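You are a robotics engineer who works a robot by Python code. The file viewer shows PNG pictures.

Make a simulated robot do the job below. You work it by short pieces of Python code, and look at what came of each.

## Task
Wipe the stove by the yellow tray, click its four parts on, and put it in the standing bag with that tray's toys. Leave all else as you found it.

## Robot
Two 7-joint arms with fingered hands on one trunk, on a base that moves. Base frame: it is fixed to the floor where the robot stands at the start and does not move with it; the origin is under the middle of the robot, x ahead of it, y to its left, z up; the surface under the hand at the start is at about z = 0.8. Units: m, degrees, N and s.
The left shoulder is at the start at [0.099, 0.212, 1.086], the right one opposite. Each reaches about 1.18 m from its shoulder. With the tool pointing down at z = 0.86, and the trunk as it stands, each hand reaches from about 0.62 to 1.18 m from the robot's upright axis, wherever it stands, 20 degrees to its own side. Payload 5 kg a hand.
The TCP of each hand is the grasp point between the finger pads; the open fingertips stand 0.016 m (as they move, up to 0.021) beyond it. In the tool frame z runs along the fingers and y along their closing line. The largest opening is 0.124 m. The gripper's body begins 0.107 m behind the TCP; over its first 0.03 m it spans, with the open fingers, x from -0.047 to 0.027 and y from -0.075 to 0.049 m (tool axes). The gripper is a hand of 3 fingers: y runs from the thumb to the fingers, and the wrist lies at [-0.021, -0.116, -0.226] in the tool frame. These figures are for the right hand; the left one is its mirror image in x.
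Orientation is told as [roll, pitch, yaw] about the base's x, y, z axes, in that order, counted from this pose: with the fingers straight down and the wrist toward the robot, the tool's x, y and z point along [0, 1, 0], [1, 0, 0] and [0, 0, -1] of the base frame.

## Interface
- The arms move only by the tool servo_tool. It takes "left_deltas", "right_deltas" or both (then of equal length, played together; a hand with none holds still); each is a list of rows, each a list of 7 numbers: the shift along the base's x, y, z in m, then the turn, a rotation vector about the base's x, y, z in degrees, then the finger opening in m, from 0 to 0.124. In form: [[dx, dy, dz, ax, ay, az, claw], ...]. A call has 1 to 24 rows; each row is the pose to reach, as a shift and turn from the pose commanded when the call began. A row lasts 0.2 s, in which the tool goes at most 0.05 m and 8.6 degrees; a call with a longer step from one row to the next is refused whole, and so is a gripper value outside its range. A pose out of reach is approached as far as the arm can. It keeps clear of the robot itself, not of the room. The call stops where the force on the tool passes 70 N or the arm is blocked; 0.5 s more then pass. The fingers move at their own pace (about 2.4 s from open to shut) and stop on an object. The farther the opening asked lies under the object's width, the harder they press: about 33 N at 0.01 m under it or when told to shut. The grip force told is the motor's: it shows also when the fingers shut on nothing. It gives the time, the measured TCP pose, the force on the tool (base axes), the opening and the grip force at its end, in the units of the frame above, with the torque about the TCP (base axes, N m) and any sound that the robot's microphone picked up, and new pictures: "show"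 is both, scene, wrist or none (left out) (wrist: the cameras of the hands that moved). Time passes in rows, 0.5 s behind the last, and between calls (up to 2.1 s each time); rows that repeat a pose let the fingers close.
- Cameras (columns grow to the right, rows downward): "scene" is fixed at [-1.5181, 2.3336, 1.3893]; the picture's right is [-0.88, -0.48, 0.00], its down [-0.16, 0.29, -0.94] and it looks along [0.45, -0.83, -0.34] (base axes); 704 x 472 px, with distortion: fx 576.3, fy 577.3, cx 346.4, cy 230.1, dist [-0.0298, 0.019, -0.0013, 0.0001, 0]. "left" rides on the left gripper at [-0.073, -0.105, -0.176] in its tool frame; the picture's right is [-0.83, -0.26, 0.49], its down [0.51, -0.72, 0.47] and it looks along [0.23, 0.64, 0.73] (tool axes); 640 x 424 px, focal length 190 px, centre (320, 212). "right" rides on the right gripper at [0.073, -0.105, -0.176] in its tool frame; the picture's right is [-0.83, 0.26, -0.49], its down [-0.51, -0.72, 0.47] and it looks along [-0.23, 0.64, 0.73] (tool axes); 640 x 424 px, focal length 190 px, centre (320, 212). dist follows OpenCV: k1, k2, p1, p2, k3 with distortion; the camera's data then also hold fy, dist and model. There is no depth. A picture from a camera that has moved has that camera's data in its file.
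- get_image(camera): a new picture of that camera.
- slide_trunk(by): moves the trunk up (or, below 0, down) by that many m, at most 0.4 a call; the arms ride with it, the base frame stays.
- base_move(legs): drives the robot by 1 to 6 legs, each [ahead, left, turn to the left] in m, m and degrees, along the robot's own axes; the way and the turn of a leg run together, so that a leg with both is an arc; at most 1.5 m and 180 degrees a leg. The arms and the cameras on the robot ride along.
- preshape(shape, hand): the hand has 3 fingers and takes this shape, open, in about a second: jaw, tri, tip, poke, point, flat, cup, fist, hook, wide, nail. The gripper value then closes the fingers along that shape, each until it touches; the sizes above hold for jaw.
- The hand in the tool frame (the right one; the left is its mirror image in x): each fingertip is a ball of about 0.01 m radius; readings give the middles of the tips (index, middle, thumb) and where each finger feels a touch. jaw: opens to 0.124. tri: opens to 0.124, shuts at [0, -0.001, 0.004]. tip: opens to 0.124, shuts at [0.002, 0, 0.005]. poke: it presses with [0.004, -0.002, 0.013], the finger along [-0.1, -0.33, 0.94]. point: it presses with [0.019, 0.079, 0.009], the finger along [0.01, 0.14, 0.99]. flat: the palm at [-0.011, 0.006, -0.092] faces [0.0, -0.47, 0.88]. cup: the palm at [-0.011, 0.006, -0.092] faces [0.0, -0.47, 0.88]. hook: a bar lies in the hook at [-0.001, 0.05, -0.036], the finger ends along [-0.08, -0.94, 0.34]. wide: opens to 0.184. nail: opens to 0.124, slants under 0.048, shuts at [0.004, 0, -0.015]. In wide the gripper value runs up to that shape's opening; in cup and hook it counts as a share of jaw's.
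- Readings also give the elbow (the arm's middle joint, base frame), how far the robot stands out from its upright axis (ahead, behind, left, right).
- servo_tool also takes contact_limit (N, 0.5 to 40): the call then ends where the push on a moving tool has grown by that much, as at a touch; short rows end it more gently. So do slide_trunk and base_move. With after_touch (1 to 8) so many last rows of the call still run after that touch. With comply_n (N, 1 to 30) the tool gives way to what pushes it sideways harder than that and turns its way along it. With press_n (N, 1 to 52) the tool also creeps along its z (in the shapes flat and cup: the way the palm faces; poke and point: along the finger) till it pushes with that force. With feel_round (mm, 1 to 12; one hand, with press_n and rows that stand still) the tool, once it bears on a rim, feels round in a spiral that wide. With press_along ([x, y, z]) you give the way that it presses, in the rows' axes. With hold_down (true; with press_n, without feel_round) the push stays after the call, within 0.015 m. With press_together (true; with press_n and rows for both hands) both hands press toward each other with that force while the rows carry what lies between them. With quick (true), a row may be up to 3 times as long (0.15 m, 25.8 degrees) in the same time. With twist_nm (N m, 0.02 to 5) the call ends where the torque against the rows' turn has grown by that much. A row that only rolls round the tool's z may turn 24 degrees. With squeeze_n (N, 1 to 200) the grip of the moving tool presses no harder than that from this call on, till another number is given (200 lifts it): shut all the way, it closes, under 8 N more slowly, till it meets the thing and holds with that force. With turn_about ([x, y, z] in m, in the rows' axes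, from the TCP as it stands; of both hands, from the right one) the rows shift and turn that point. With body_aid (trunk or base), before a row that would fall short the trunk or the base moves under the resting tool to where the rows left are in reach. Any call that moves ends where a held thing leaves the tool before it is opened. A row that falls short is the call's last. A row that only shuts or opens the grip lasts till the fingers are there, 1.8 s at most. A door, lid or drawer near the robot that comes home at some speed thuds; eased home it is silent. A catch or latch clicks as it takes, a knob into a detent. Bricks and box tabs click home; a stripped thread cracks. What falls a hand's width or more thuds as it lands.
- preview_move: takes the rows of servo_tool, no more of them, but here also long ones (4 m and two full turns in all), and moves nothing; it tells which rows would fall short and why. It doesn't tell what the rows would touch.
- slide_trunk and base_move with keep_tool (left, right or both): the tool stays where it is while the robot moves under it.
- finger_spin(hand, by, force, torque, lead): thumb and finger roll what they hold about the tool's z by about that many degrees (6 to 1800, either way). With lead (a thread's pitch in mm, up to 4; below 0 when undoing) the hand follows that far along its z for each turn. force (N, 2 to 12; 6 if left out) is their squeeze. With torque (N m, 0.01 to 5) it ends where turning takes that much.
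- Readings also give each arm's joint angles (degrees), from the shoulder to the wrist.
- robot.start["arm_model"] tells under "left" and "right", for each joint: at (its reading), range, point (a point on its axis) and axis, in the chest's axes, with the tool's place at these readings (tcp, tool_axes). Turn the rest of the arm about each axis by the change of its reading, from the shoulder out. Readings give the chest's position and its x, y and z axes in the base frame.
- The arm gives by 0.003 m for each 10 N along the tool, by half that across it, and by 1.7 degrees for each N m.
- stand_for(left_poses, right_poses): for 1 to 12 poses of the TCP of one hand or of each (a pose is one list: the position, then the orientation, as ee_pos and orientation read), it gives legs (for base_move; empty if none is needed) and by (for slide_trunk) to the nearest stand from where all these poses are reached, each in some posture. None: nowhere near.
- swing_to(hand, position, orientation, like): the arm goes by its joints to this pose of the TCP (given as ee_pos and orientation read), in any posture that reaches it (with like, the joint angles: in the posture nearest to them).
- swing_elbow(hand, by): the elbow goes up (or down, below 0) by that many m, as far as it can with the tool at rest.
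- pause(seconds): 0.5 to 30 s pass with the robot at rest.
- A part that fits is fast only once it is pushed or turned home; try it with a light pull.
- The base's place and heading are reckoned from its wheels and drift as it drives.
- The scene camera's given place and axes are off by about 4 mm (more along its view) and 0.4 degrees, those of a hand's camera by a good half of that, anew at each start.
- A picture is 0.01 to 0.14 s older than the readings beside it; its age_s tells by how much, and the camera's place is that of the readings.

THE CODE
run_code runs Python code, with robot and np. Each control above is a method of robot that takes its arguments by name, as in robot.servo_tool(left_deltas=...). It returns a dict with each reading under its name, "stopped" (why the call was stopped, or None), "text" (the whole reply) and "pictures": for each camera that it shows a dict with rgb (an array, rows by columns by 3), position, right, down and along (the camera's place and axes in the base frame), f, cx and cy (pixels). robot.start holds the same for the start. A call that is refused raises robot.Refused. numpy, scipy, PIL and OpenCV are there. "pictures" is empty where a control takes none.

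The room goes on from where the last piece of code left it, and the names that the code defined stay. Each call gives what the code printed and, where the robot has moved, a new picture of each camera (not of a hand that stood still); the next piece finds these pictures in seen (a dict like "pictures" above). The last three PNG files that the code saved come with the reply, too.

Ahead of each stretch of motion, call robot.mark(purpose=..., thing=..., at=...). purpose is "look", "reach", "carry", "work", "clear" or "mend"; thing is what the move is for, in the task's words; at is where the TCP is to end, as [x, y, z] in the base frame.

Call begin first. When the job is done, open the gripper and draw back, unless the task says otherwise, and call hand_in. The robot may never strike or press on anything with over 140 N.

Request:
begin()

```text
The code runs in /workdir/runs/start0.
time_s: 0.0
left_ee_pos: [0.5863, 0.6057, 1.0304]
left_orientation: [0.0, 0.0, 0.1]
left_contact_force: [0.0, 0.4, 1.0]
left_wrist_torque: [0.05, -0.01, 0.01]
left_opening: 0.1237
left_grasp_force: 0.2
left_shape: jaw
left_fingertips: [[-0.0086, 0.0703, 0.0048], [0.0154, 0.0713, 0.0046], [-0.0001, -0.0713, 0.0027]]
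left_joint angles: [38.6, 73.7, 34.9, 110.7, 77.2, -94.0, 10.9]
left_elbow: [0.1323, 0.675, 0.9735]
right_ee_pos: [0.7242, 0.0867, 1.0272]
right_orientation: [-0.1, 0.0, 0.0]
right_contact_force: [-0.5, 0.2, 0.0]
right_wrist_torque: [-0.01, 0.0, -0.02]
right_opening: 0.1237
right_grasp_force: 0.2
right_shape: jaw
right_fingertips: [[0.0089, 0.0708, 0.0045], [-0.0157, 0.0721, 0.0056], [-0.0007, -0.0721, 0.0018]]
right_joint angles: [114.6, 14.7, -55.5, 107.5, 46.2, -115.2, 67.7]
right_elbow: [0.5652, -0.3046, 1.0112]
trunk travel left (down, up): [-0.275, 0.288]
robot x, y, heading: [0.0011, -0.0015, 0.2]
stands out: [0.819, 0.297, 0.755, 0.387]
chest position: [0.0824, -0.0007, 1.0982]
chest axes: [[0.8074, 0.0, -0.59], [0.0, 1.0, 0.0], [0.59, 0.0, 0.8074]]
at 0 s; pictures: scene, right, left
```

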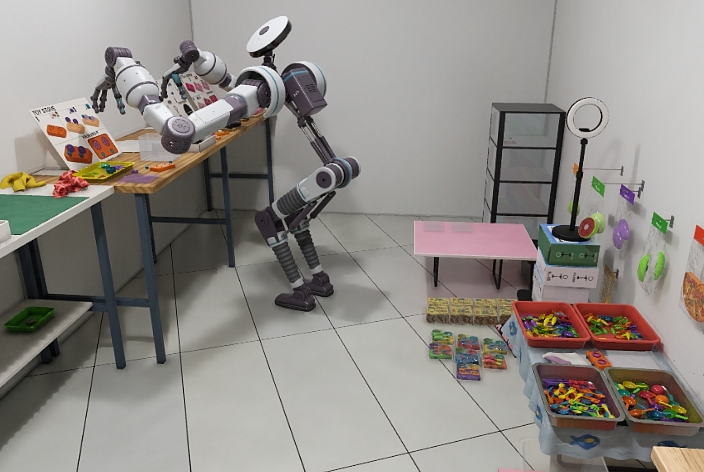

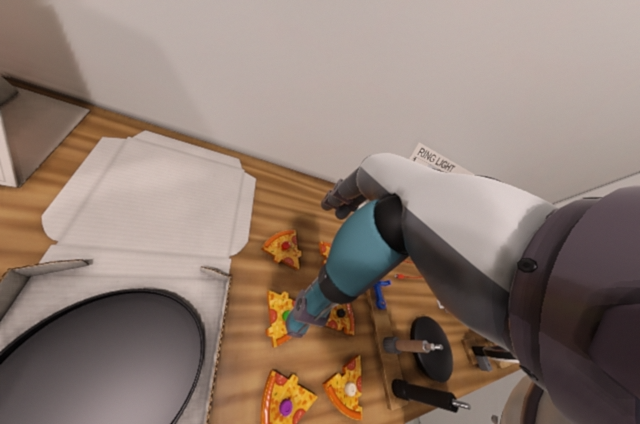

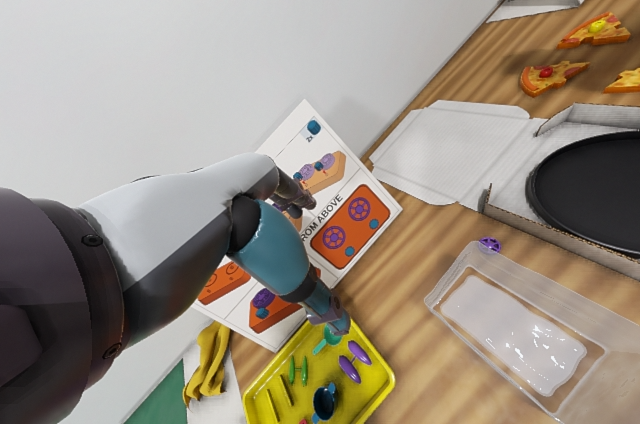

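```python
from PIL import Image
import cv2, json
print(robot.start.keys())
P=robot.start['pictures']
for k,v in P.items():
    print(k,{a:b for a,b in v.items() if a!='rgb'})
def crop(pic,box,s,name):
    im=Image.fromarray(np.asarray(pic['rgb']).astype(np.uint8)).crop(box)
    im=im.resize((int(im.width*s),int(im.height*s)),Image.BICUBIC); im.save(name)
crop(P['scene'],(0,80,240,240),5,'a.png')
crop(P['left'],(160,80,640,424),2.5,'b.png')
print(robot.start['arm_model'])
```

```text
dict_keys(['stopped', 'text', 'time_s', 'left_ee_pos', 'left_orientation', 'left_contact_force', 'left_wrist_torque', 'left_opening', 'left_grasp_force', 'left_shape', 'left_fingertips', 'left_joint angles', 'left_elbow', 'right_ee_pos', 'right_orientation', 'right_contact_force', 'right_wrist_torque', 'right_opening', 'right_grasp_force', 'right_shape', 'right_fingertips', 'right_joint angles', 'right_elbow', 'trunk travel left (down, up)', 'robot x, y, heading', 'stands out', 'chest position', 'chest axes', 'pictures', 'arm_model'])
scene {'position': array([-1.5181,  2.3336,  1.3893]), 'right': array([-0.8764, -0.4817,  0.    ]), 'down': array([-0.162 ,  0.2947, -0.9418]), 'along': array([ 0.4536, -0.8253, -0.3363]), 'f': 576.3, 'cx': 346.4, 'cy': 230.1, 'fy': 577.3, 'dist': array([-0.0298,  0.019 , -0.0013,  0.0001,  0.    ]), 'model': 'radial', 'age_s': 0.084}
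right {'position': array([0.6194, 0.1578, 1.2019]), 'right': array([ 0.2616, -0.8308,  0.4912]), 'down': array([-0.7212, -0.5064, -0.4726]), 'along': array([ 0.6414, -0.2307, -0.7317]), 'f': 190.1, 'cx': 320.0, 'cy': 212.0, 'age_s': 0.025}
left {'position': array([0.4813, 0.5342, 1.2061]), 'right': array([-0.2605, -0.8303, -0.4927]), 'down': array([-0.7219,  0.5064, -0.4717]), 'along': array([ 0.6411,  0.2328, -0.7312]), 'f': 190.1, 'cx': 320.0, 'cy': 212.0, 'age_s': 0.045}
{'left': {'at': [38.55, 73.68, 34.94, 110.72, 77.2, -93.98, 10.92], 'range': [[-66.0, 170.0], [-23.0, 147.0], [-147.0, 147.0], [2.0, 144.0], [-164.0, 164.0], [-115.0, 115.0], [-172.0, 172.0]], 'point': [[0.02, 0.1279, 0.0], [0.02, 0.2117, 0.0], [0.0451, 0.3495, -0.0315], [0.1145, 0.6766, -0.0713], [0.1549, 0.6842, 0.0686], [0.2201, 0.6275, 0.3561], [0.2728, 0.6275, 0.3402]], 'axis': [[0.0, -1.0, 0.0], [0.782, 0.0, 0.6232], [-0.1751, -0.9597, 0.2197], [0.9382, -0.2303, -0.2583], [-0.2173, 0.189, -0.9576], [-0.0549, -0.9819, -0.1813], [-0.9571, 0.0, 0.2897]], 'slides': [False, False, False, False, False, False, False], 'tcp': [0.4466, 0.6061, 0.2424], 'tool_axes': [[0.0, 1.0, 0.0], [0.8074, 0.0, 0.59], [0.59, 0.0, -0.8074]]}, 'right': {'at': [114.59, 14.71, -55.54, 107.49, 46.2, -115.16, 67.65], 'range': [[-66.0, 170.0], [-23.0, 147.0], [-147.0, 147.0], [2.0, 144.0], [-164.0, 164.0], [-115.0, 115.0], [-172.0, 172.0]], 'point': [[0.02, -0.128, 0.0], [0.02, -0.2117, 0.0], [0.1462, -0.2482, 0.0578], [0.4391, -0.3046, 0.2141], [0.4254, -0.1864, 0.2984], [0.3331, 0.0649, 0.4344], [0.3857, 0.0649, 0.4184]], 'axis': [[0.0, -1.0, 0.0], [0.4161, 0.0, -0.9093], [0.8795, -0.2539, 0.4024], [-0.4737, -0.5473, 0.69], [-0.3073, 0.837, 0.4528], [0.2679, -0.3805, 0.8851], [0.9571, 0.0001, -0.2896]], 'slides': [False, False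, False, False, False, False, False], 'tcp': [0.5596, 0.0863, 0.3206], 'tool_axes': [[0.0, 1.0, 0.0003], [0.8073, -0.0002, 0.5901], [0.5901, 0.0003, -0.8073]]}}
at 0 s; pictures: a.png, b.png
```

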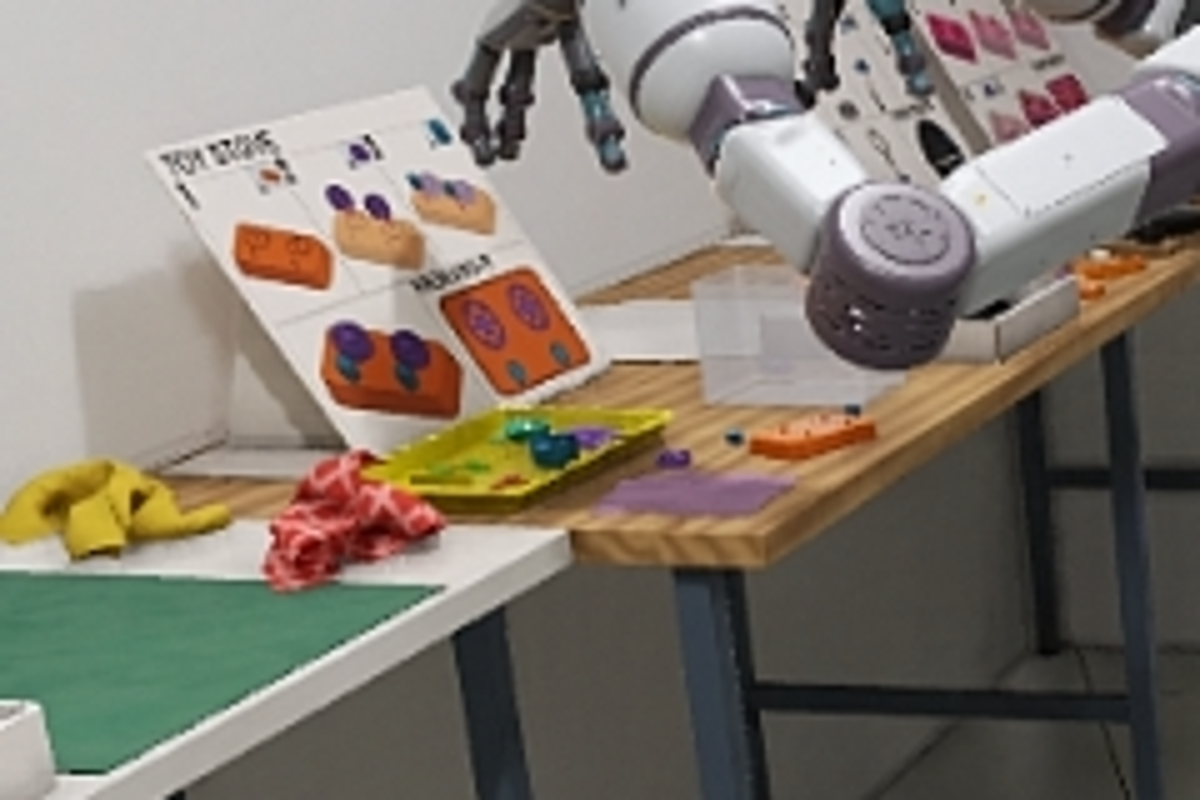

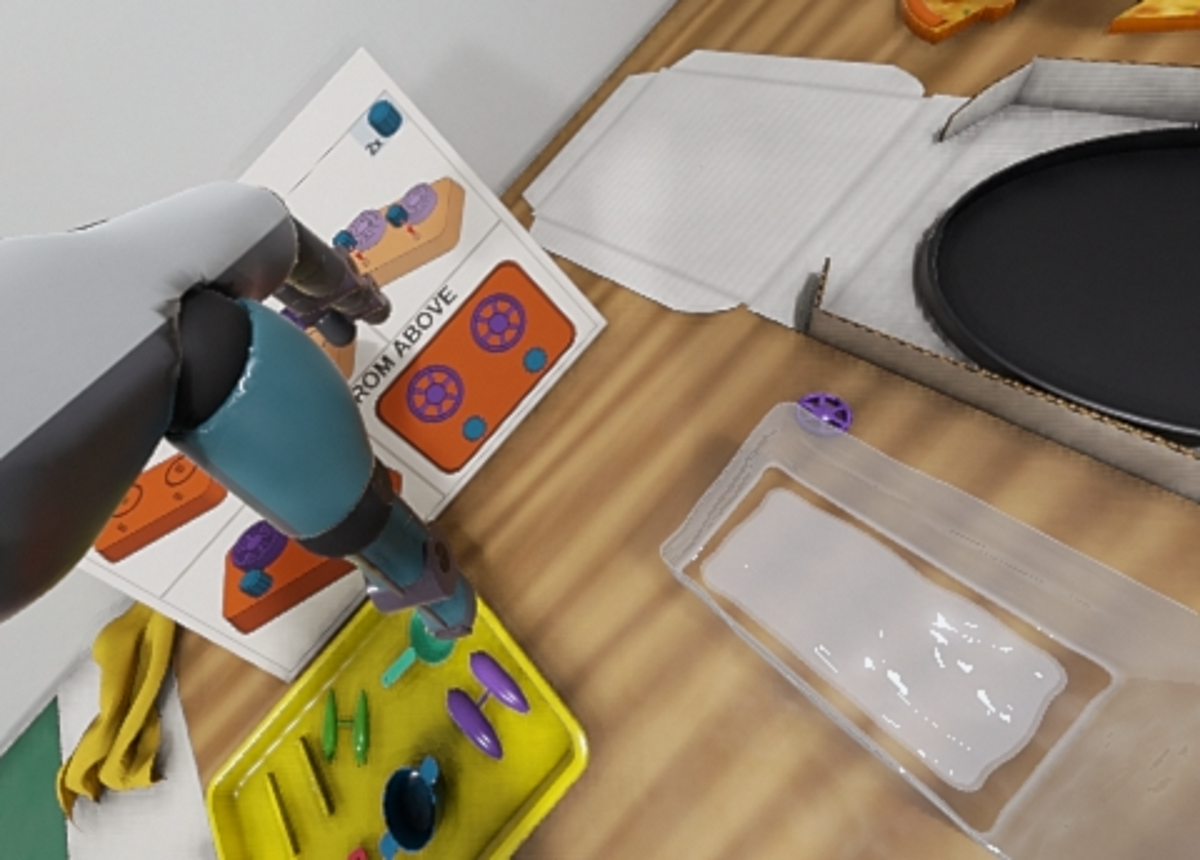

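```python
from scipy.spatial.transform import Rotation as Rot
def ray(pic,u,v):
    x=(u-pic['cx'])/pic['f']; y=(v-pic['cy'])/pic.get('fy',pic['f'])
    if 'dist' in pic:
        K=np.array([[pic['f'],0,pic['cx']],[0,pic['fy'],pic['cy']],[0,0,1]])
        x,y=cv2.undistortPoints(np.array([[[u,v]]],float),K,np.array(pic['dist']))[0,0]
    d=x*np.array(pic['right'])+y*np.array(pic['down'])+np.array(pic['along'])
    return np.array(pic['position']),d/np.linalg.norm(d)
def onz(pic,u,v,z):
    o,d=ray(pic,u,v); return o+d*(z-o[2])/d[2]
def proj(pic,p):
    p=np.asarray(p,float)-pic['position']
    x=p@pic['right'];y=p@pic['down'];z=p@pic['along']
    z=np.where(z>1e-3,z,1e-3)
    x=x/z;y=y/z
    if 'dist' in pic:
        k1,k2,p1,p2,k3=pic['dist']; r2=x*x+y*y; c=1+k1*r2+k2*r2*r2
        x,y=x*c+2*p1*x*y+p2*(r2+2*x*x), y*c+p1*(r2+2*y*y)+2*p2*x*y
    return np.stack([x*pic['f']+pic['cx'],y*pic.get('fy',pic['f'])+pic['cy']],-1)
def tri(obs):
    A=np.zeros((3,3));b=np.zeros(3)
    for pic,u,v in obs:
        o,d=ray(pic,u,v);M=np.eye(3)-np.outer(d,d);A+=M;b+=M@o
    p=np.linalg.solve(A,b)
    return p,[np.round(proj(pic,p)-[u,v],1) for pic,u,v in obs]
def avg(cam,n=6):
    L=[]
    for i in range(n):
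        r=robot.get_image(camera=cam)
        pic=r['pictures'][cam] if 'pictures' in r else r
        L.append(np.asarray(pic['rgb']).astype(float))
    pic=dict(pic);pic['rgb']=np.clip(np.mean(L,0)+.5,0,255).astype(np.uint8);return pic
def top(pic,xr,yr,z,name,res=0.0005,grid=0.05):
    # image: up=+x, left=+y
    xs=np.arange(xr[1],xr[0],-res); ys=np.arange(yr[1],yr[0],-res)
    X,Y=np.meshgrid(xs,ys,indexing='ij')
    uv=proj(pic,np.stack([X,Y,np.full_like(X,z)],-1)).astype(np.float32)
    im=cv2.remap(np.asarray(pic['rgb']).astype(np.uint8),uv[...,0],uv[...,1],cv2.INTER_CUBIC)
    if grid:
        ov=im.copy()
        for x in np.arange(np.ceil(xr[0]/grid)*grid,xr[1],grid):
            r=int(round((xr[1]-x)/res)); cv2.line(ov,(0,r),(im.shape[1],r),(255,255,255),1); cv2.putText(im,'%.3f'%x,(2,r-2),0,0.4,(0,0,0),1);cv2.putText(ov,'%.3f'%x,(2,r-2),0,0.4,(0,0,0),1)
        for y in np.arange(np.ceil(yr[0]/grid)*grid,yr[1],grid):
            c=int(round((yr[1]-y)/res)); cv2.line(ov,(c,0),(c,im.shape[0]),(255,255,255),1); cv2.putText(im,'%.3f'%y,(c+2,12),0,0.4,(0,0,0),1);cv2.putText(ov,'%.3f'%y,(c+2,12),0,0.4,(0,0,0),1)
        im=cv2.addWeighted(im,.7,ov,.3,0)
    if name: Image.fromarray(im).save(name)
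    return im
S0=avg('scene',10);L0=avg('left');R0=avg('right')
print(tri([(S0,667/5,80+415/5),(L0,160+586/2.5,80+750/2.5)]))
print(tri([(S0,609/5,80+362/5),(L0,160+606/2.5,80+322/2.5)]))
print(tri([(S0,526/5,80+431/5),(L0,160+432/2.5,80+640/2.5)]))
crop(S0,(50,125,210,205),8,'a.png')
top(L0,(0.3,1.0),(0.25,1.1),0.8,'b.png',res=0.0008)
top(S0,(0.2,1.0),(0.25,1.2),0.8,'c.png',res=0.0008)
```

```text
(array([0.45724554, 0.6395474 , 0.82612703]), [array([1.5, 0.1]), array([-4.2, -2.4])])
(array([0.71154796, 0.48228829, 0.81641891]), [array([1.5, 0.3]), array([-3.2, -0.7])])
(array([0.5400503 , 0.72200539, 0.81848971]), [array([1.2, 0.4]), array([-2.5, -1.3])])
at 0 s; pictures: a.png, b.png, c.png
```

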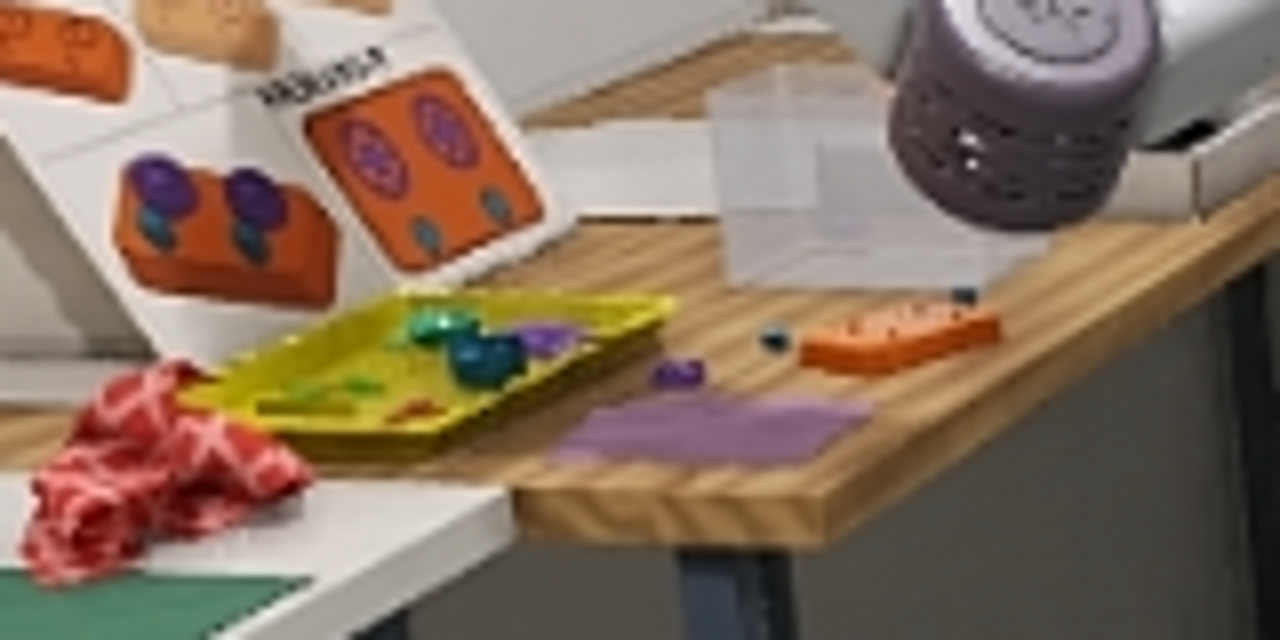

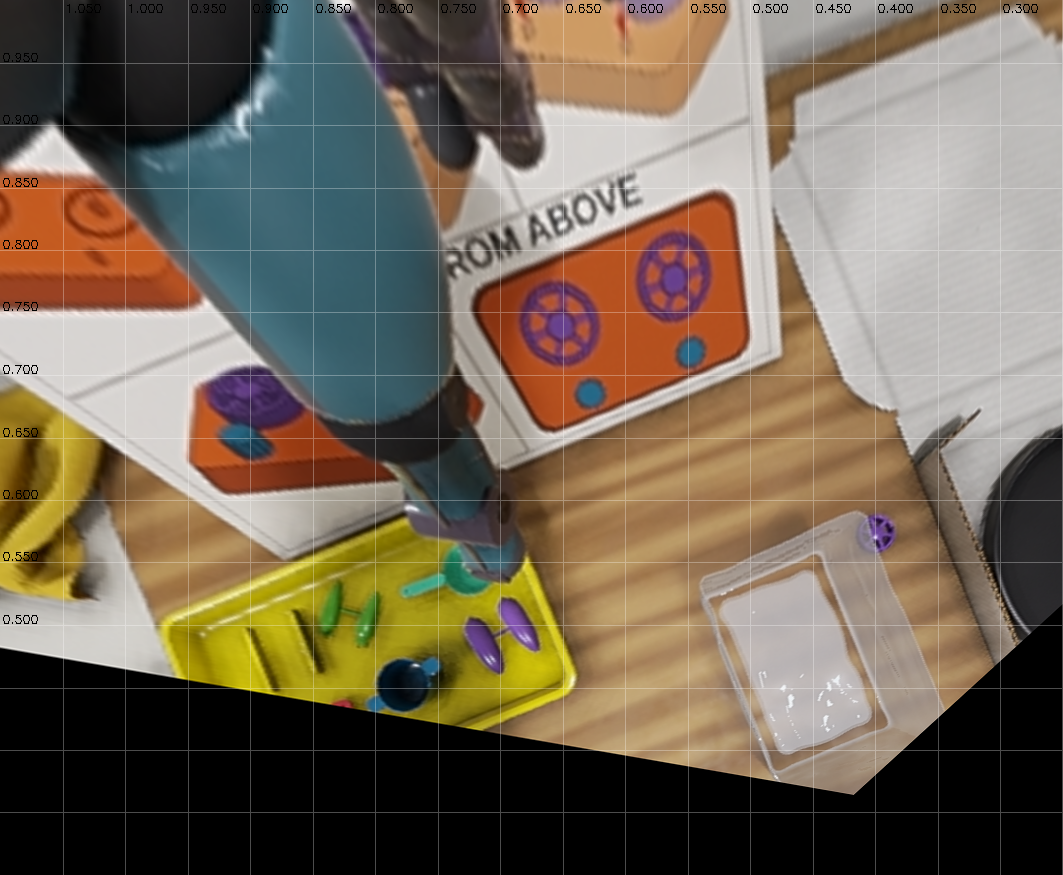

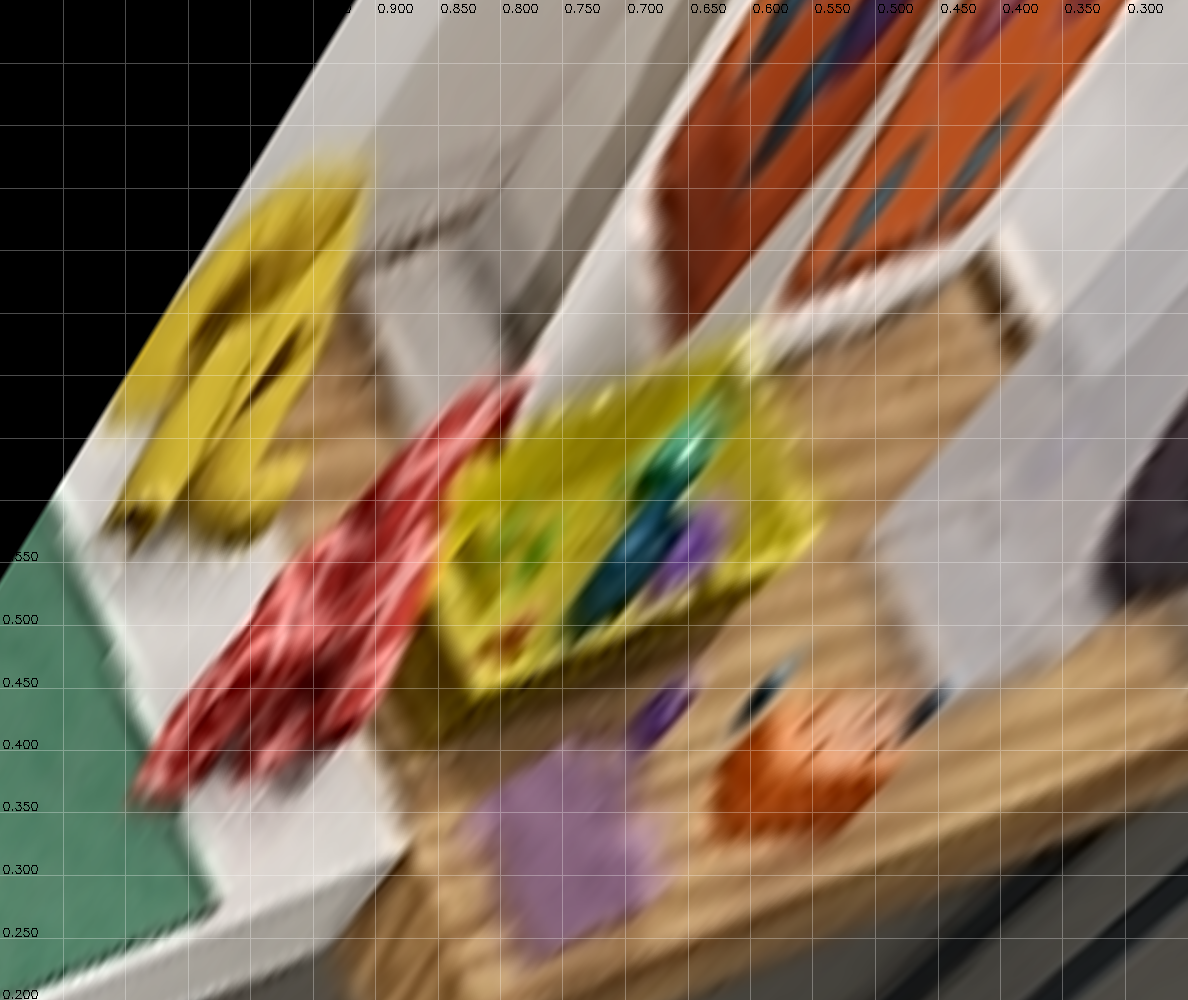

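```python
for n,(u,v) in dict(packL=(427,321),packL2=(428,303),packR=(512,323),p2=(430,359),p3=(432,338),pinkleg=(436,289),pinkleg2=(498,290),footL=(276,304),footL2=(313,309),footR=(332,294),leg1=(161,361),leg2=(231,266),leg3=(121,366)).items():
    print(n,onz(S0,u,v,0).round(3))
for z in (0.8,0.81):
  print(z,[onz(S0,u,v,z).round(3) for u,v in [(50+825/8,125+487/8),(50+1275/8,125+185/8),(262,117),(50+515/8,125+488/8)]])
print(onz(S0,415,222,0.25),onz(S0,415,253,0.25))
crop(S0,(200,0,400,330),3,'a.png')
top(S0,(-1.4,1.2),(-0.8,1.6),0.0,'b.png',res=0.003,grid=0.2)
top(R0,(0.3,1.2),(-0.6,0.8),0.8,'c.png',res=0.0012,grid=0.1)
```

```text
packL [-0.643 -0.091  0.   ]
packL2 [-0.576 -0.279  0.   ]
packR [-1.021 -0.273  0.   ]
p2 [-0.782  0.228  0.   ]
p3 [-0.725  0.053  0.   ]
pinkleg [-0.553 -0.461  0.   ]
pinkleg2 [-0.86  -0.614  0.   ]
footL [0.123 0.119 0.   ]
footL2 [-0.078  0.073  0.   ]
footR [-0.075 -0.128  0.   ]
leg1 [0.247 0.815 0.   ]
leg2 [ 0.66  -0.165  0.   ]
leg3 [0.369 0.929 0.   ]
0.8 [array([0.18 , 0.803, 0.8  ]), array([0.477, 0.143, 0.8  ]), array([ 0.868, -0.824,  0.8  ]), array([0.312, 0.877, 0.8  ])]
0.81 [array([0.151, 0.829, 0.81 ]), array([0.444, 0.18 , 0.81 ]), array([ 0.827, -0.77 ,  0.81 ]), array([0.28 , 0.902, 0.81 ])]
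[-0.2786109  -0.79337235  0.25      ] [-0.4730336  -0.32173118  0.25      ]
at 0 s; pictures: a.png, b.png, c.png
```

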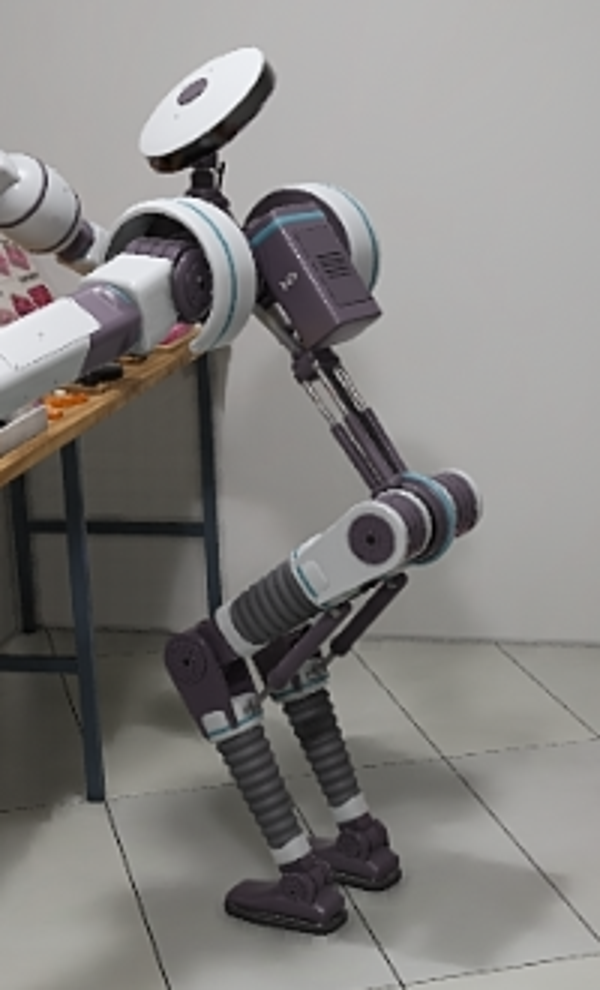

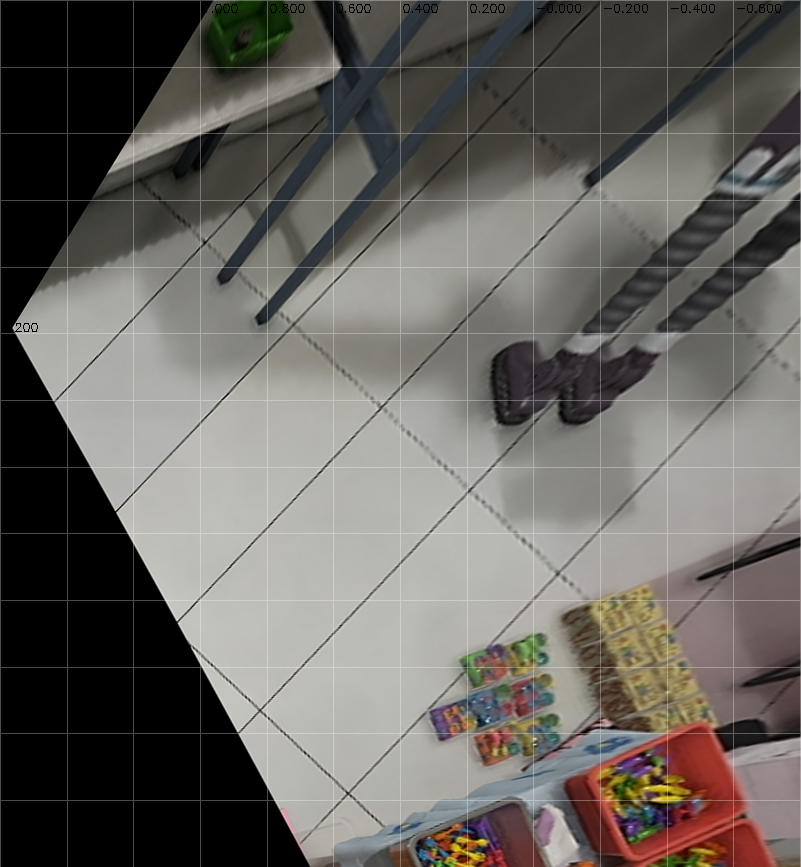

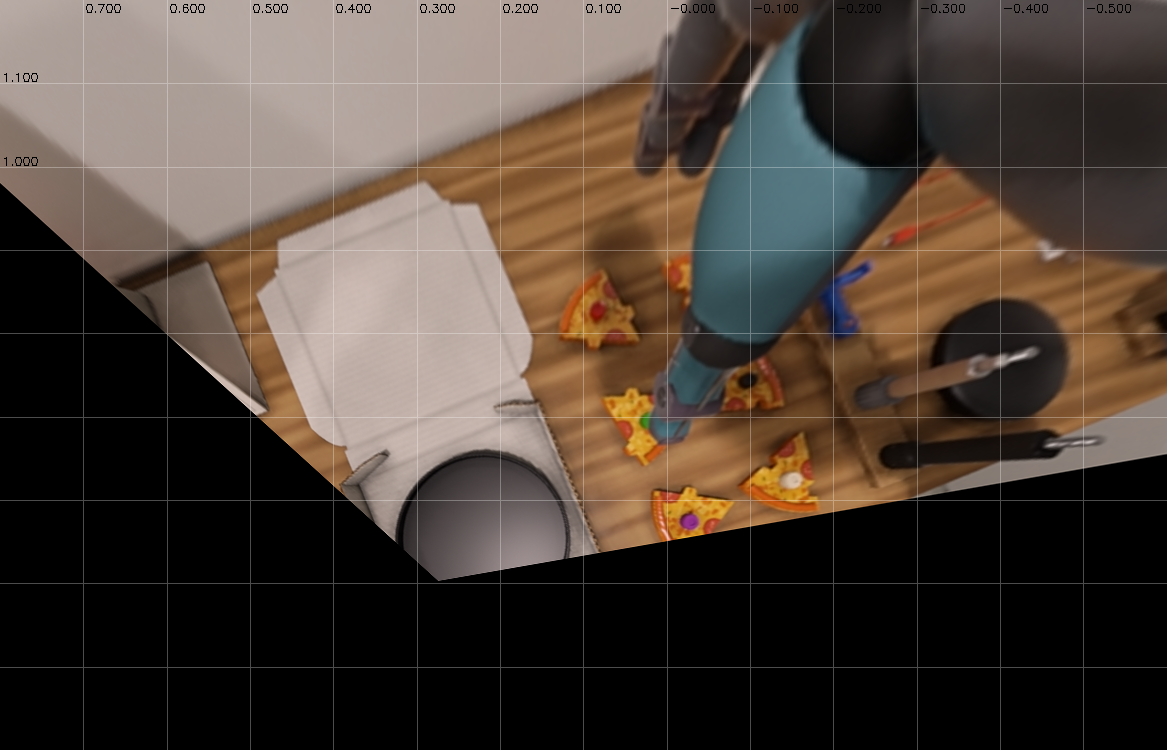

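```python
from scipy.optimize import least_squares
AM=robot.start['arm_model']
B0=np.array([[0,1,0],[1,0,0],[0,0,-1]],float).T  # columns tool axes
def ori2R(o): return Rot.from_euler('xyz',o,degrees=True).as_matrix()@B0
def R2ori(R): return Rot.from_matrix(R@B0.T).as_euler('xyz',degrees=True)
def fk(h,q,cp,cA,full=False):
    m=AM[h];R=np.eye(3);t=np.zeros(3);pts=[]
    for i in range(7):
        a=np.array(m['axis'][i]);a/=np.linalg.norm(a);p=np.array(m['point'][i])
        pts.append(R@p+t)
        Ri=Rot.from_rotvec(a*np.radians(q[i]-m['at'][i])).as_matrix()
        t=t+R@(p-Ri@p);R=R@Ri
    C=np.array(cA).T
    P_=C@(R@np.array(m['tcp'])+t)+cp; RR=C@R@np.array(m['tool_axes']).T
    if full: return P_,RR,[C@p+cp for p in pts]
    return P_,RR
def ik(h,p,R,q0,cp,cA,w=0.0005):
    rg=np.array(AM[h]['range']);mid=rg.mean(1)
    def f(q):
        P_,RR=fk(h,q,cp,cA)
        return np.r_[(P_-p)*10,Rot.from_matrix(RR@R.T).as_rotvec()*2,w*((q-mid)/(rg[:,1]-mid))**3*20]
    s=least_squares(f,np.clip(q0,rg[:,0]+.1,rg[:,1]-.1),bounds=(rg[:,0],rg[:,1]))
    e=f(s.x);return s.x,np.linalg.norm(e[:3])/10,np.degrees(np.linalg.norm(e[3:6])/2)
st=robot.start
cp=np.array(st['chest position']);cA=st['chest axes']
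print(fk('left',st['left_joint angles'],cp,cA)[0])
for h in('left','right'):
  for (x,y) in [(0.68,0),(0.75,0),(0.82,0),(0.78,0.17),(0.96,0.15),(0.82,-0.15),(0.88,-0.25)]:
    ok=[]
    for yaw in range(-135,136,15):
        q,e,a=ik(h,np.array([x,y,0.82]),ori2R([0,0,yaw]),np.array(st[h+'_joint angles']),cp,cA)
        if e<0.002 and a<1: ok.append(yaw)
    q,e,a=ik(h,np.array([x,y,0.82]),ori2R([0,0,0]),np.array(st[h+'_joint angles']),cp,cA)
    print(h,x,y,ok,q.round(0),fk(h,q,cp,cA,True)[2][3].round(2))
```

```text
[0.58602453 0.60549595 1.03059253]
left 0.68 0 [-135, -120, -105, -90, -75, -60, -45, -30, -15, 0, 15, 30, 45, 60, 75, 90, 105] [122.  36. -91. 123.  48. -87.  88.] [0.51 0.46 1.06]
left 0.75 0 [-135, -120, -105, -90, -75, -60, -45, -30, -15, 0, 15, 30, 45, 60, 75, 90, 105, 120] [120.  34. -88. 113.  48. -84.  80.] [0.51 0.45 1.04]
left 0.82 0 [-135, -120, -105, -90, -75, -60, -45, -30, -15, 0, 15, 30, 45, 60, 75, 90, 105, 120, 135] [118.  31. -84. 102.  48. -81.  72.] [0.52 0.43 1.03]
left 0.78 0.17 [-135, -120, -105, -90, -75, -60, -45, -30, -15, 0, 15, 30, 45, 60, 75, 90, 105, 120, 135] [112.  51. -77. 113.  50. -77.  63.] [0.42 0.56 1.01]
left 0.96 0.15 [-105, -90, -75, -60, -45, -30, -15, 0, 15, 30, 45, 60, 75, 90, 105, 120] [111.  34. -71.  81.  50. -71.  46.] [0.5  0.45 0.99]
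left 0.82 -0.15 [-135, -120, -105, -90, -75, -60, -45, -30, -15, 0, 15, 30, 45, 60, 75, 90, 105, 120, 135] [121.  14. -88.  91.  49. -83.  79.] [0.57 0.29 1.04]
left 0.88 -0.25 [-105, -90, -75, -60, -45, -30, -15, 0, 15, 30, 45, 60] [120.  -0. -85.  69.  47. -79.  72.] [0.57 0.17 1.03]
right 0.68 0 [-105, -90, -75, -60, -45, -30, -15, 0, 15, 30, 45, 60, 75, 90, 105, 120, 135] [122.  35. -91. 123.  48. -87.  89.] [ 0.51 -0.46  1.06]
right 0.75 0 [-120, -105, -90, -75, -60, -45, -30, -15, 0, 15, 30, 45, 60, 75, 90, 105, 120, 135] [120.  34. -88. 113.  48. -84.  81.] [ 0.51 -0.45  1.04]
right 0.82 0 [-135, -120, -105, -90, -75, -60, -45, -30, -15, 0, 15, 30, 45, 60, 75, 90, 105, 120, 135] [118.  31. -84. 102.  48. -81.  73.] [ 0.52 -0.43  1.03]
right 0.78 0.17 [-120, -105, -90, -75, -60, -45, -30, -15, 0, 15, 30, 45, 60, 75, 90, 105, 120, 135] [123.  13. -91.  95.  50. -85.  85.] [ 0.57 -0.28  1.06]
right 0.96 0.15 [-60, -45, -30, -15, 0, 15, 30, 45, 60, 75, 90] [117.   5. -80.  63.  46. -74.  60.] [ 0.57 -0.22  1.02]
right 0.82 -0.15 [-135, -120, -105, -90, -75, -60, -45, -30, -15, 0, 15, 30, 45, 60, 75, 90, 105, 120, 135] [112.  46. -77. 107.  50. -77.  61.] [ 0.45 -0.53  1.01]
right 0.88 -0.25 [-135, -120, -105, -90, -75, -60, -45, -30, -15, 0, 15, 30, 45, 60, 75, 90, 105, 120, 135] [108.  49. -70.  96.  53. -71.  47.] [ 0.43 -0.55  1.  ]
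at 0 s; pictures: none, as the robot has not moved
```

```python
th=np.radians(22.3);V=np.array([[np.sin(th),-(1-np.cos(th))],[1-np.cos(th),np.sin(th)]])/th
leg=np.linalg.solve(V,[-0.335,0.30]);print(leg)
robot.mark(purpose='reach',thing='stove by the yellow tray',at=[0.30,0.65,1.03])
r=robot.base_move(legs=[[float(leg[0]),float(leg[1]),22.3]])
print(r['text'])
```

```text
[-0.27237912  0.36139574]
time_s: 3.5
left_ee_pos: [-0.0343, 1.0823, 1.0294]
left_orientation: [-0.1, -0.1, 22.7]
left_contact_force: [-0.6, 0.3, -0.8]
left_wrist_torque: [-0.02, -0.02, -0.01]
left_opening: 0.1237
left_grasp_force: 0.1
left_shape: jaw
left_fingertips: [[-0.0086, 0.0703, 0.0048], [0.0154, 0.0713, 0.0046], [-0.0001, -0.0713, 0.0027]]
left_joint angles: [38.6, 73.6, 35.0, 110.7, 77.2, -94.0, 10.9]
left_elbow: [-0.4783, 0.9713, 0.9705]
right_ee_pos: [0.2952, 0.6572, 1.0275]
right_orientation: [-0.2, 0.0, 22.9]
right_contact_force: [-0.6, 1.1, -0.6]
right_wrist_torque: [-0.02, -0.05, 0.0]
right_opening: 0.1239
right_grasp_force: 0.0
right_shape: jaw
right_fingertips: [[0.0089, 0.0708, 0.0045], [-0.0157, 0.0721, 0.0056], [-0.0007, -0.0721, 0.0018]]
right_joint angles: [114.6, 14.7, -55.6, 107.5, 46.2, -115.2, 67.6]
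right_elbow: [0.301, 0.2338, 1.0111]
trunk travel left (down, up): [-0.275, 0.288]
robot x, y, heading: [-0.3426, 0.2923, 22.6]
stands out: [0.818, 0.298, 0.756, 0.385]
chest position: [-0.264, 0.328, 1.0984]
chest axes: [[0.7451, 0.3122, -0.5893], [-0.3875, 0.9219, -0.0017], [0.5427, 0.2296, 0.8079]]
at 3 s; pictures: scene, right, left
```

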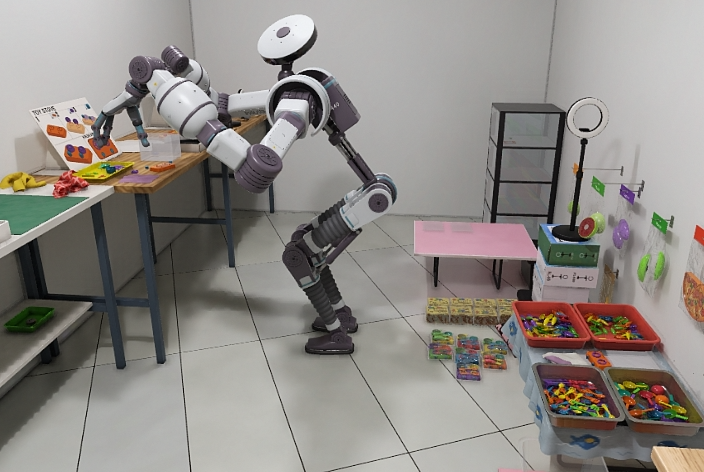

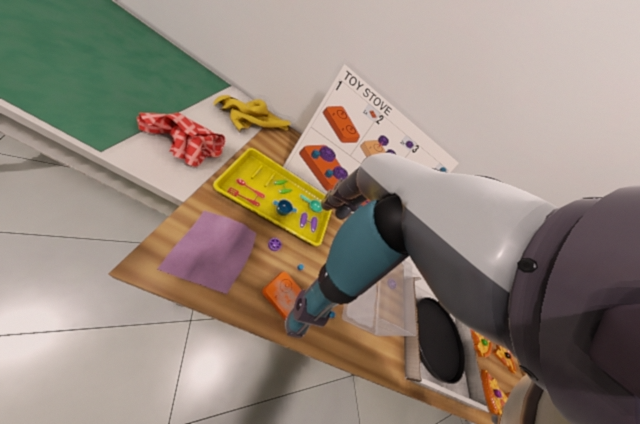

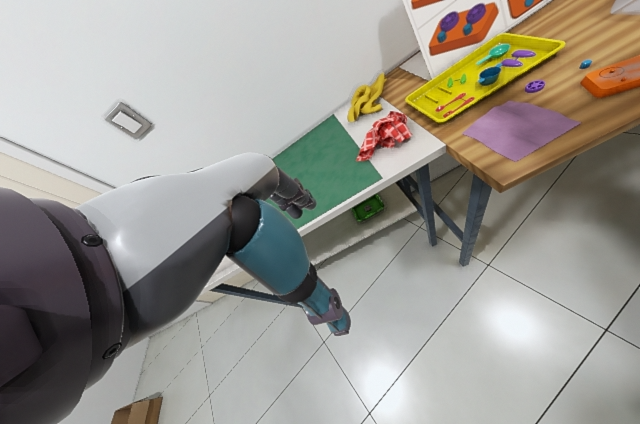

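```python
S1=avg('scene',8);L1=avg('left');R1=avg('right')
crop(R1,(140,130,420,350),4.5,'a.png')
crop(L1,(390,10,640,180),5,'b.png')
top(R1,(0.15,0.7),(0.3,1.0),0.8,'c.png',res=0.0006)
```

```text
at 3 s; pictures: a.png, b.png, c.png
```

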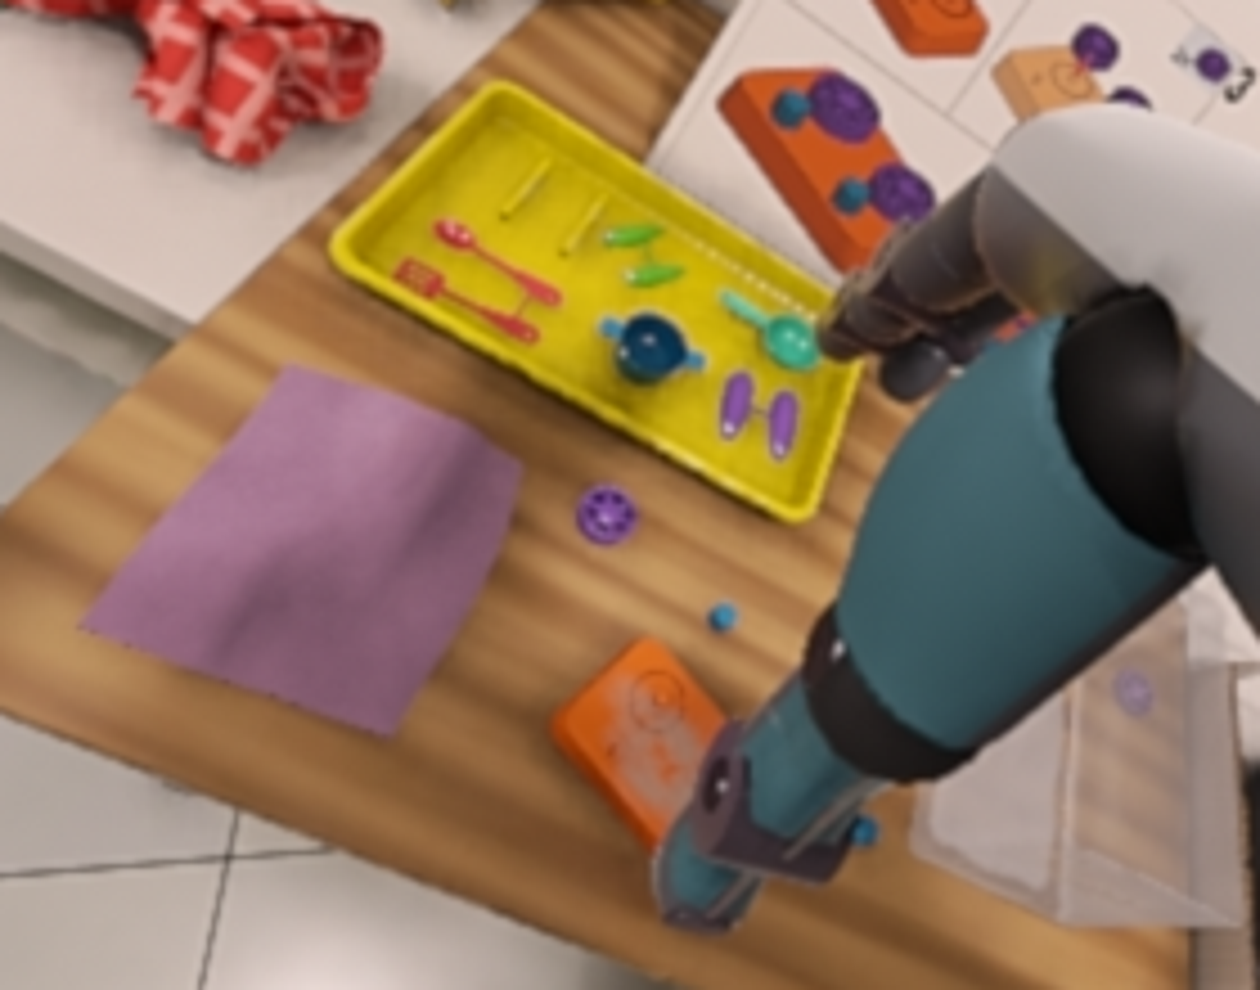

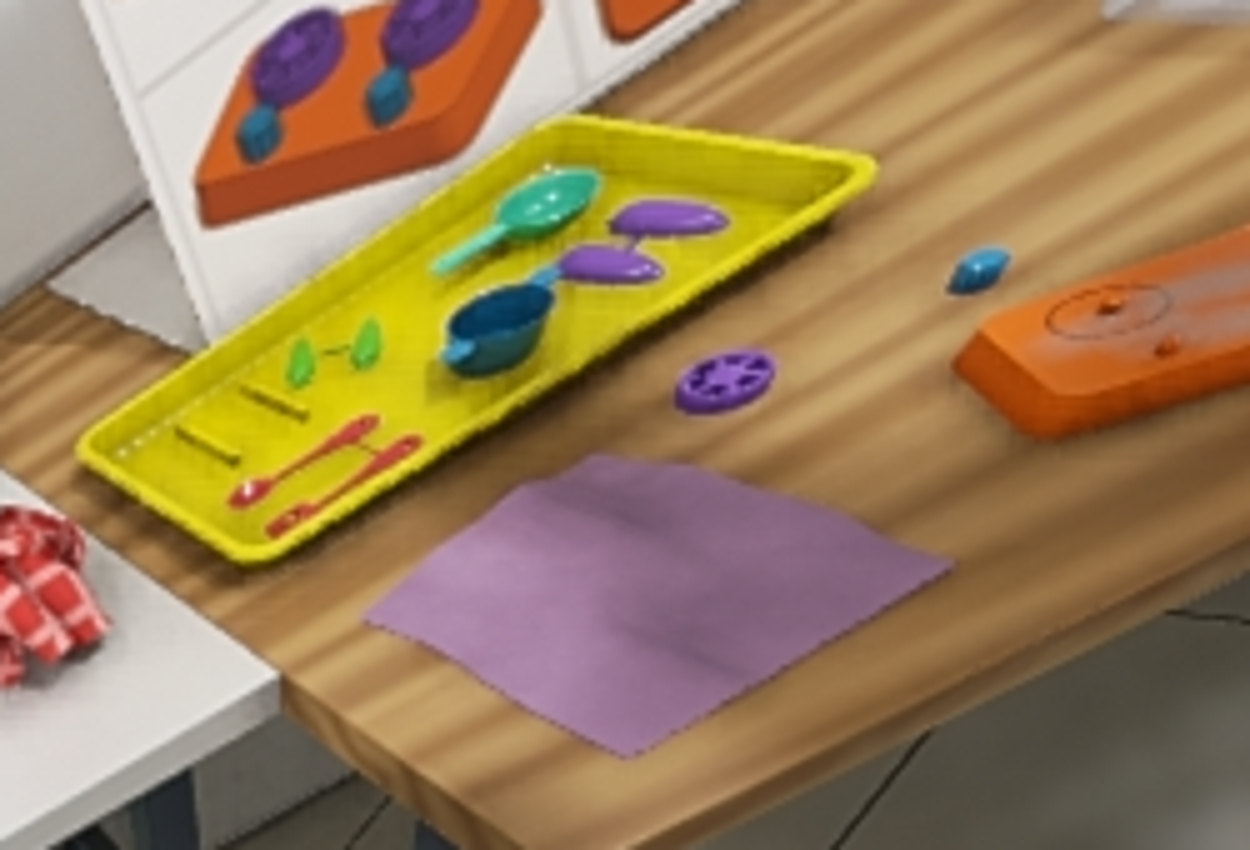

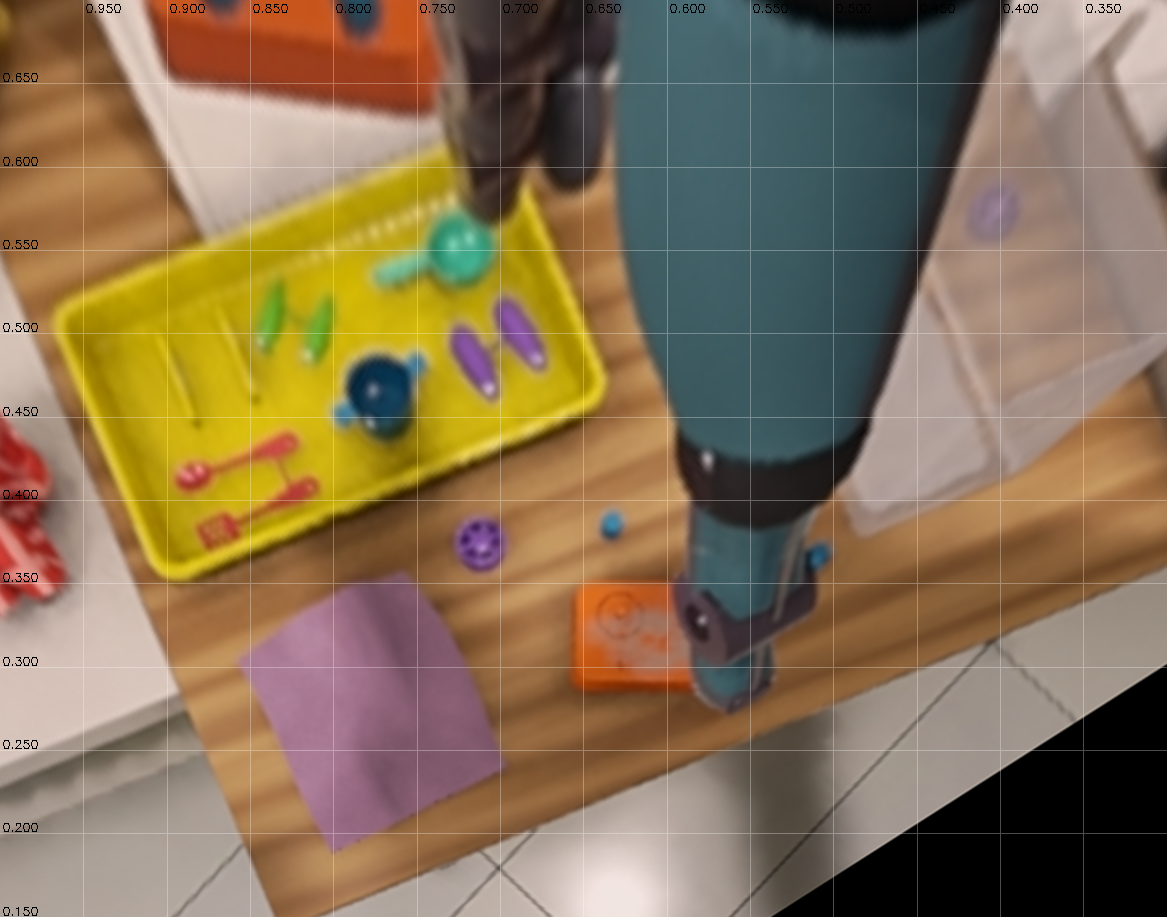

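```python
def rr(u,v): return (R1,140+u/4.5-.5,130+v/4.5-.5)
def ll(u,v): return (L1,390+u/5-.5,10+v/5-.5)
F=dict(c_nl=((82,626),(627,759)),c_nr=((392,738),(955,566)),c_fl=((287,364),(362,620)),c_fr=((523,464),(597,453)),
 burnerA=((606,515),(725,378)),knobA=((722,616),(979,270)),holeL=((658,697),(1109,306)),knobholeL=((624,748),(1168,346)),
 pot=((651,343),(500,313)),pan=((790,341),(549,202)),egg1=((737,404),(610,264)),egg2=((783,424),(668,216)),pea1=((633,236),(300,362)),pea2=((654,274),(367,343)),spoon=((453,233),(248,493)),
 trayNR=((805,518),(876,165)),trayNL=((333,252),(250,562)),trayFL=((497,83),(78,452)),ribA=((503,218),(238,461)),ribB=((565,254),(308,416)))
for k,(a,b) in F.items():
    p,e=tri([rr(*a),ll(*b)]);print(k,p.round(4),e)
top(L1,(0.15,0.7),(0.3,1.0),0.8,'c.png',res=0.0006)
crop(S1,(110,120,200,200),12,'a.png')
```

```text
c_nl [0.1909 0.8008 0.8047] [array([ 0.5, -1.6]), array([1.5, 0.6])]
c_nr [0.2412 0.6975 0.8054] [array([ 0.3, -1.5]), array([1.9, 0.4])]
c_fl [0.3033 0.8572 0.8054] [array([ 0.3, -1. ]), array([0.8, 0.5])]
c_fr [0.356  0.7582 0.8082] [array([ 0.3, -1.2]), array([1.2, 0.5])]
burnerA [0.3696 0.7132 0.8122] [array([ 0.3, -1.3]), array([1.5, 0.6])]
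knobA [0.3809 0.637  0.8118] [array([ 0.2, -1.1]), array([1.6, 0.3])]
holeL [0.3247 0.6338 0.8233] [array([ 0.1, -1.1]), array([1.6, 0.2])]
knobholeL [0.3011 0.629  0.8186] [array([ 0.2, -1.3]), array([2. , 0.2])]
pot [0.4454 0.7692 0.8314] [array([ 0.3, -1.1]), array([1. , 0.7])]
pan [0.5314 0.7245 0.8227] [array([ 0.2, -0.8]), array([0.7, 0.5])]
egg1 [0.4772 0.7158 0.8118] [array([ 0.3, -1.1]), array([1.1, 0.6])]
egg2 [0.4928 0.6898 0.8131] [array([ 0.3, -1.3]), array([1.4, 0.7])]
pea1 [0.5052 0.8364 0.8096] [array([ 0.4, -1.3]), array([1. , 0.8])]
pea2 [0.4959 0.8082 0.811 ] [array([ 0.3, -1.1]), array([0.9, 0.7])]
spoon [0.4088 0.8812 0.8135] [array([ 0.3, -1.2]), array([0.9, 0.7])]
trayNR [0.4489 0.643  0.8266] [array([ 0.2, -1.2]), array([1.4, 0.5])]
trayNL [0.348  0.8923 0.8208] [array([ 0.3, -1.3]), array([1. , 0.7])]
trayFL [0.4923 0.9529 0.822 ] [array([ 0.2, -0.7]), array([0.4, 0.5])]
ribA [0.4411 0.8794 0.8107] [array([ 0.3, -1.2]), array([0.9, 0.7])]
ribB [0.4564 0.8441 0.8104] [array([ 0.3, -1. ]), array([0.7, 0.6])]
at 3 s; pictures: c.png, a.png
```

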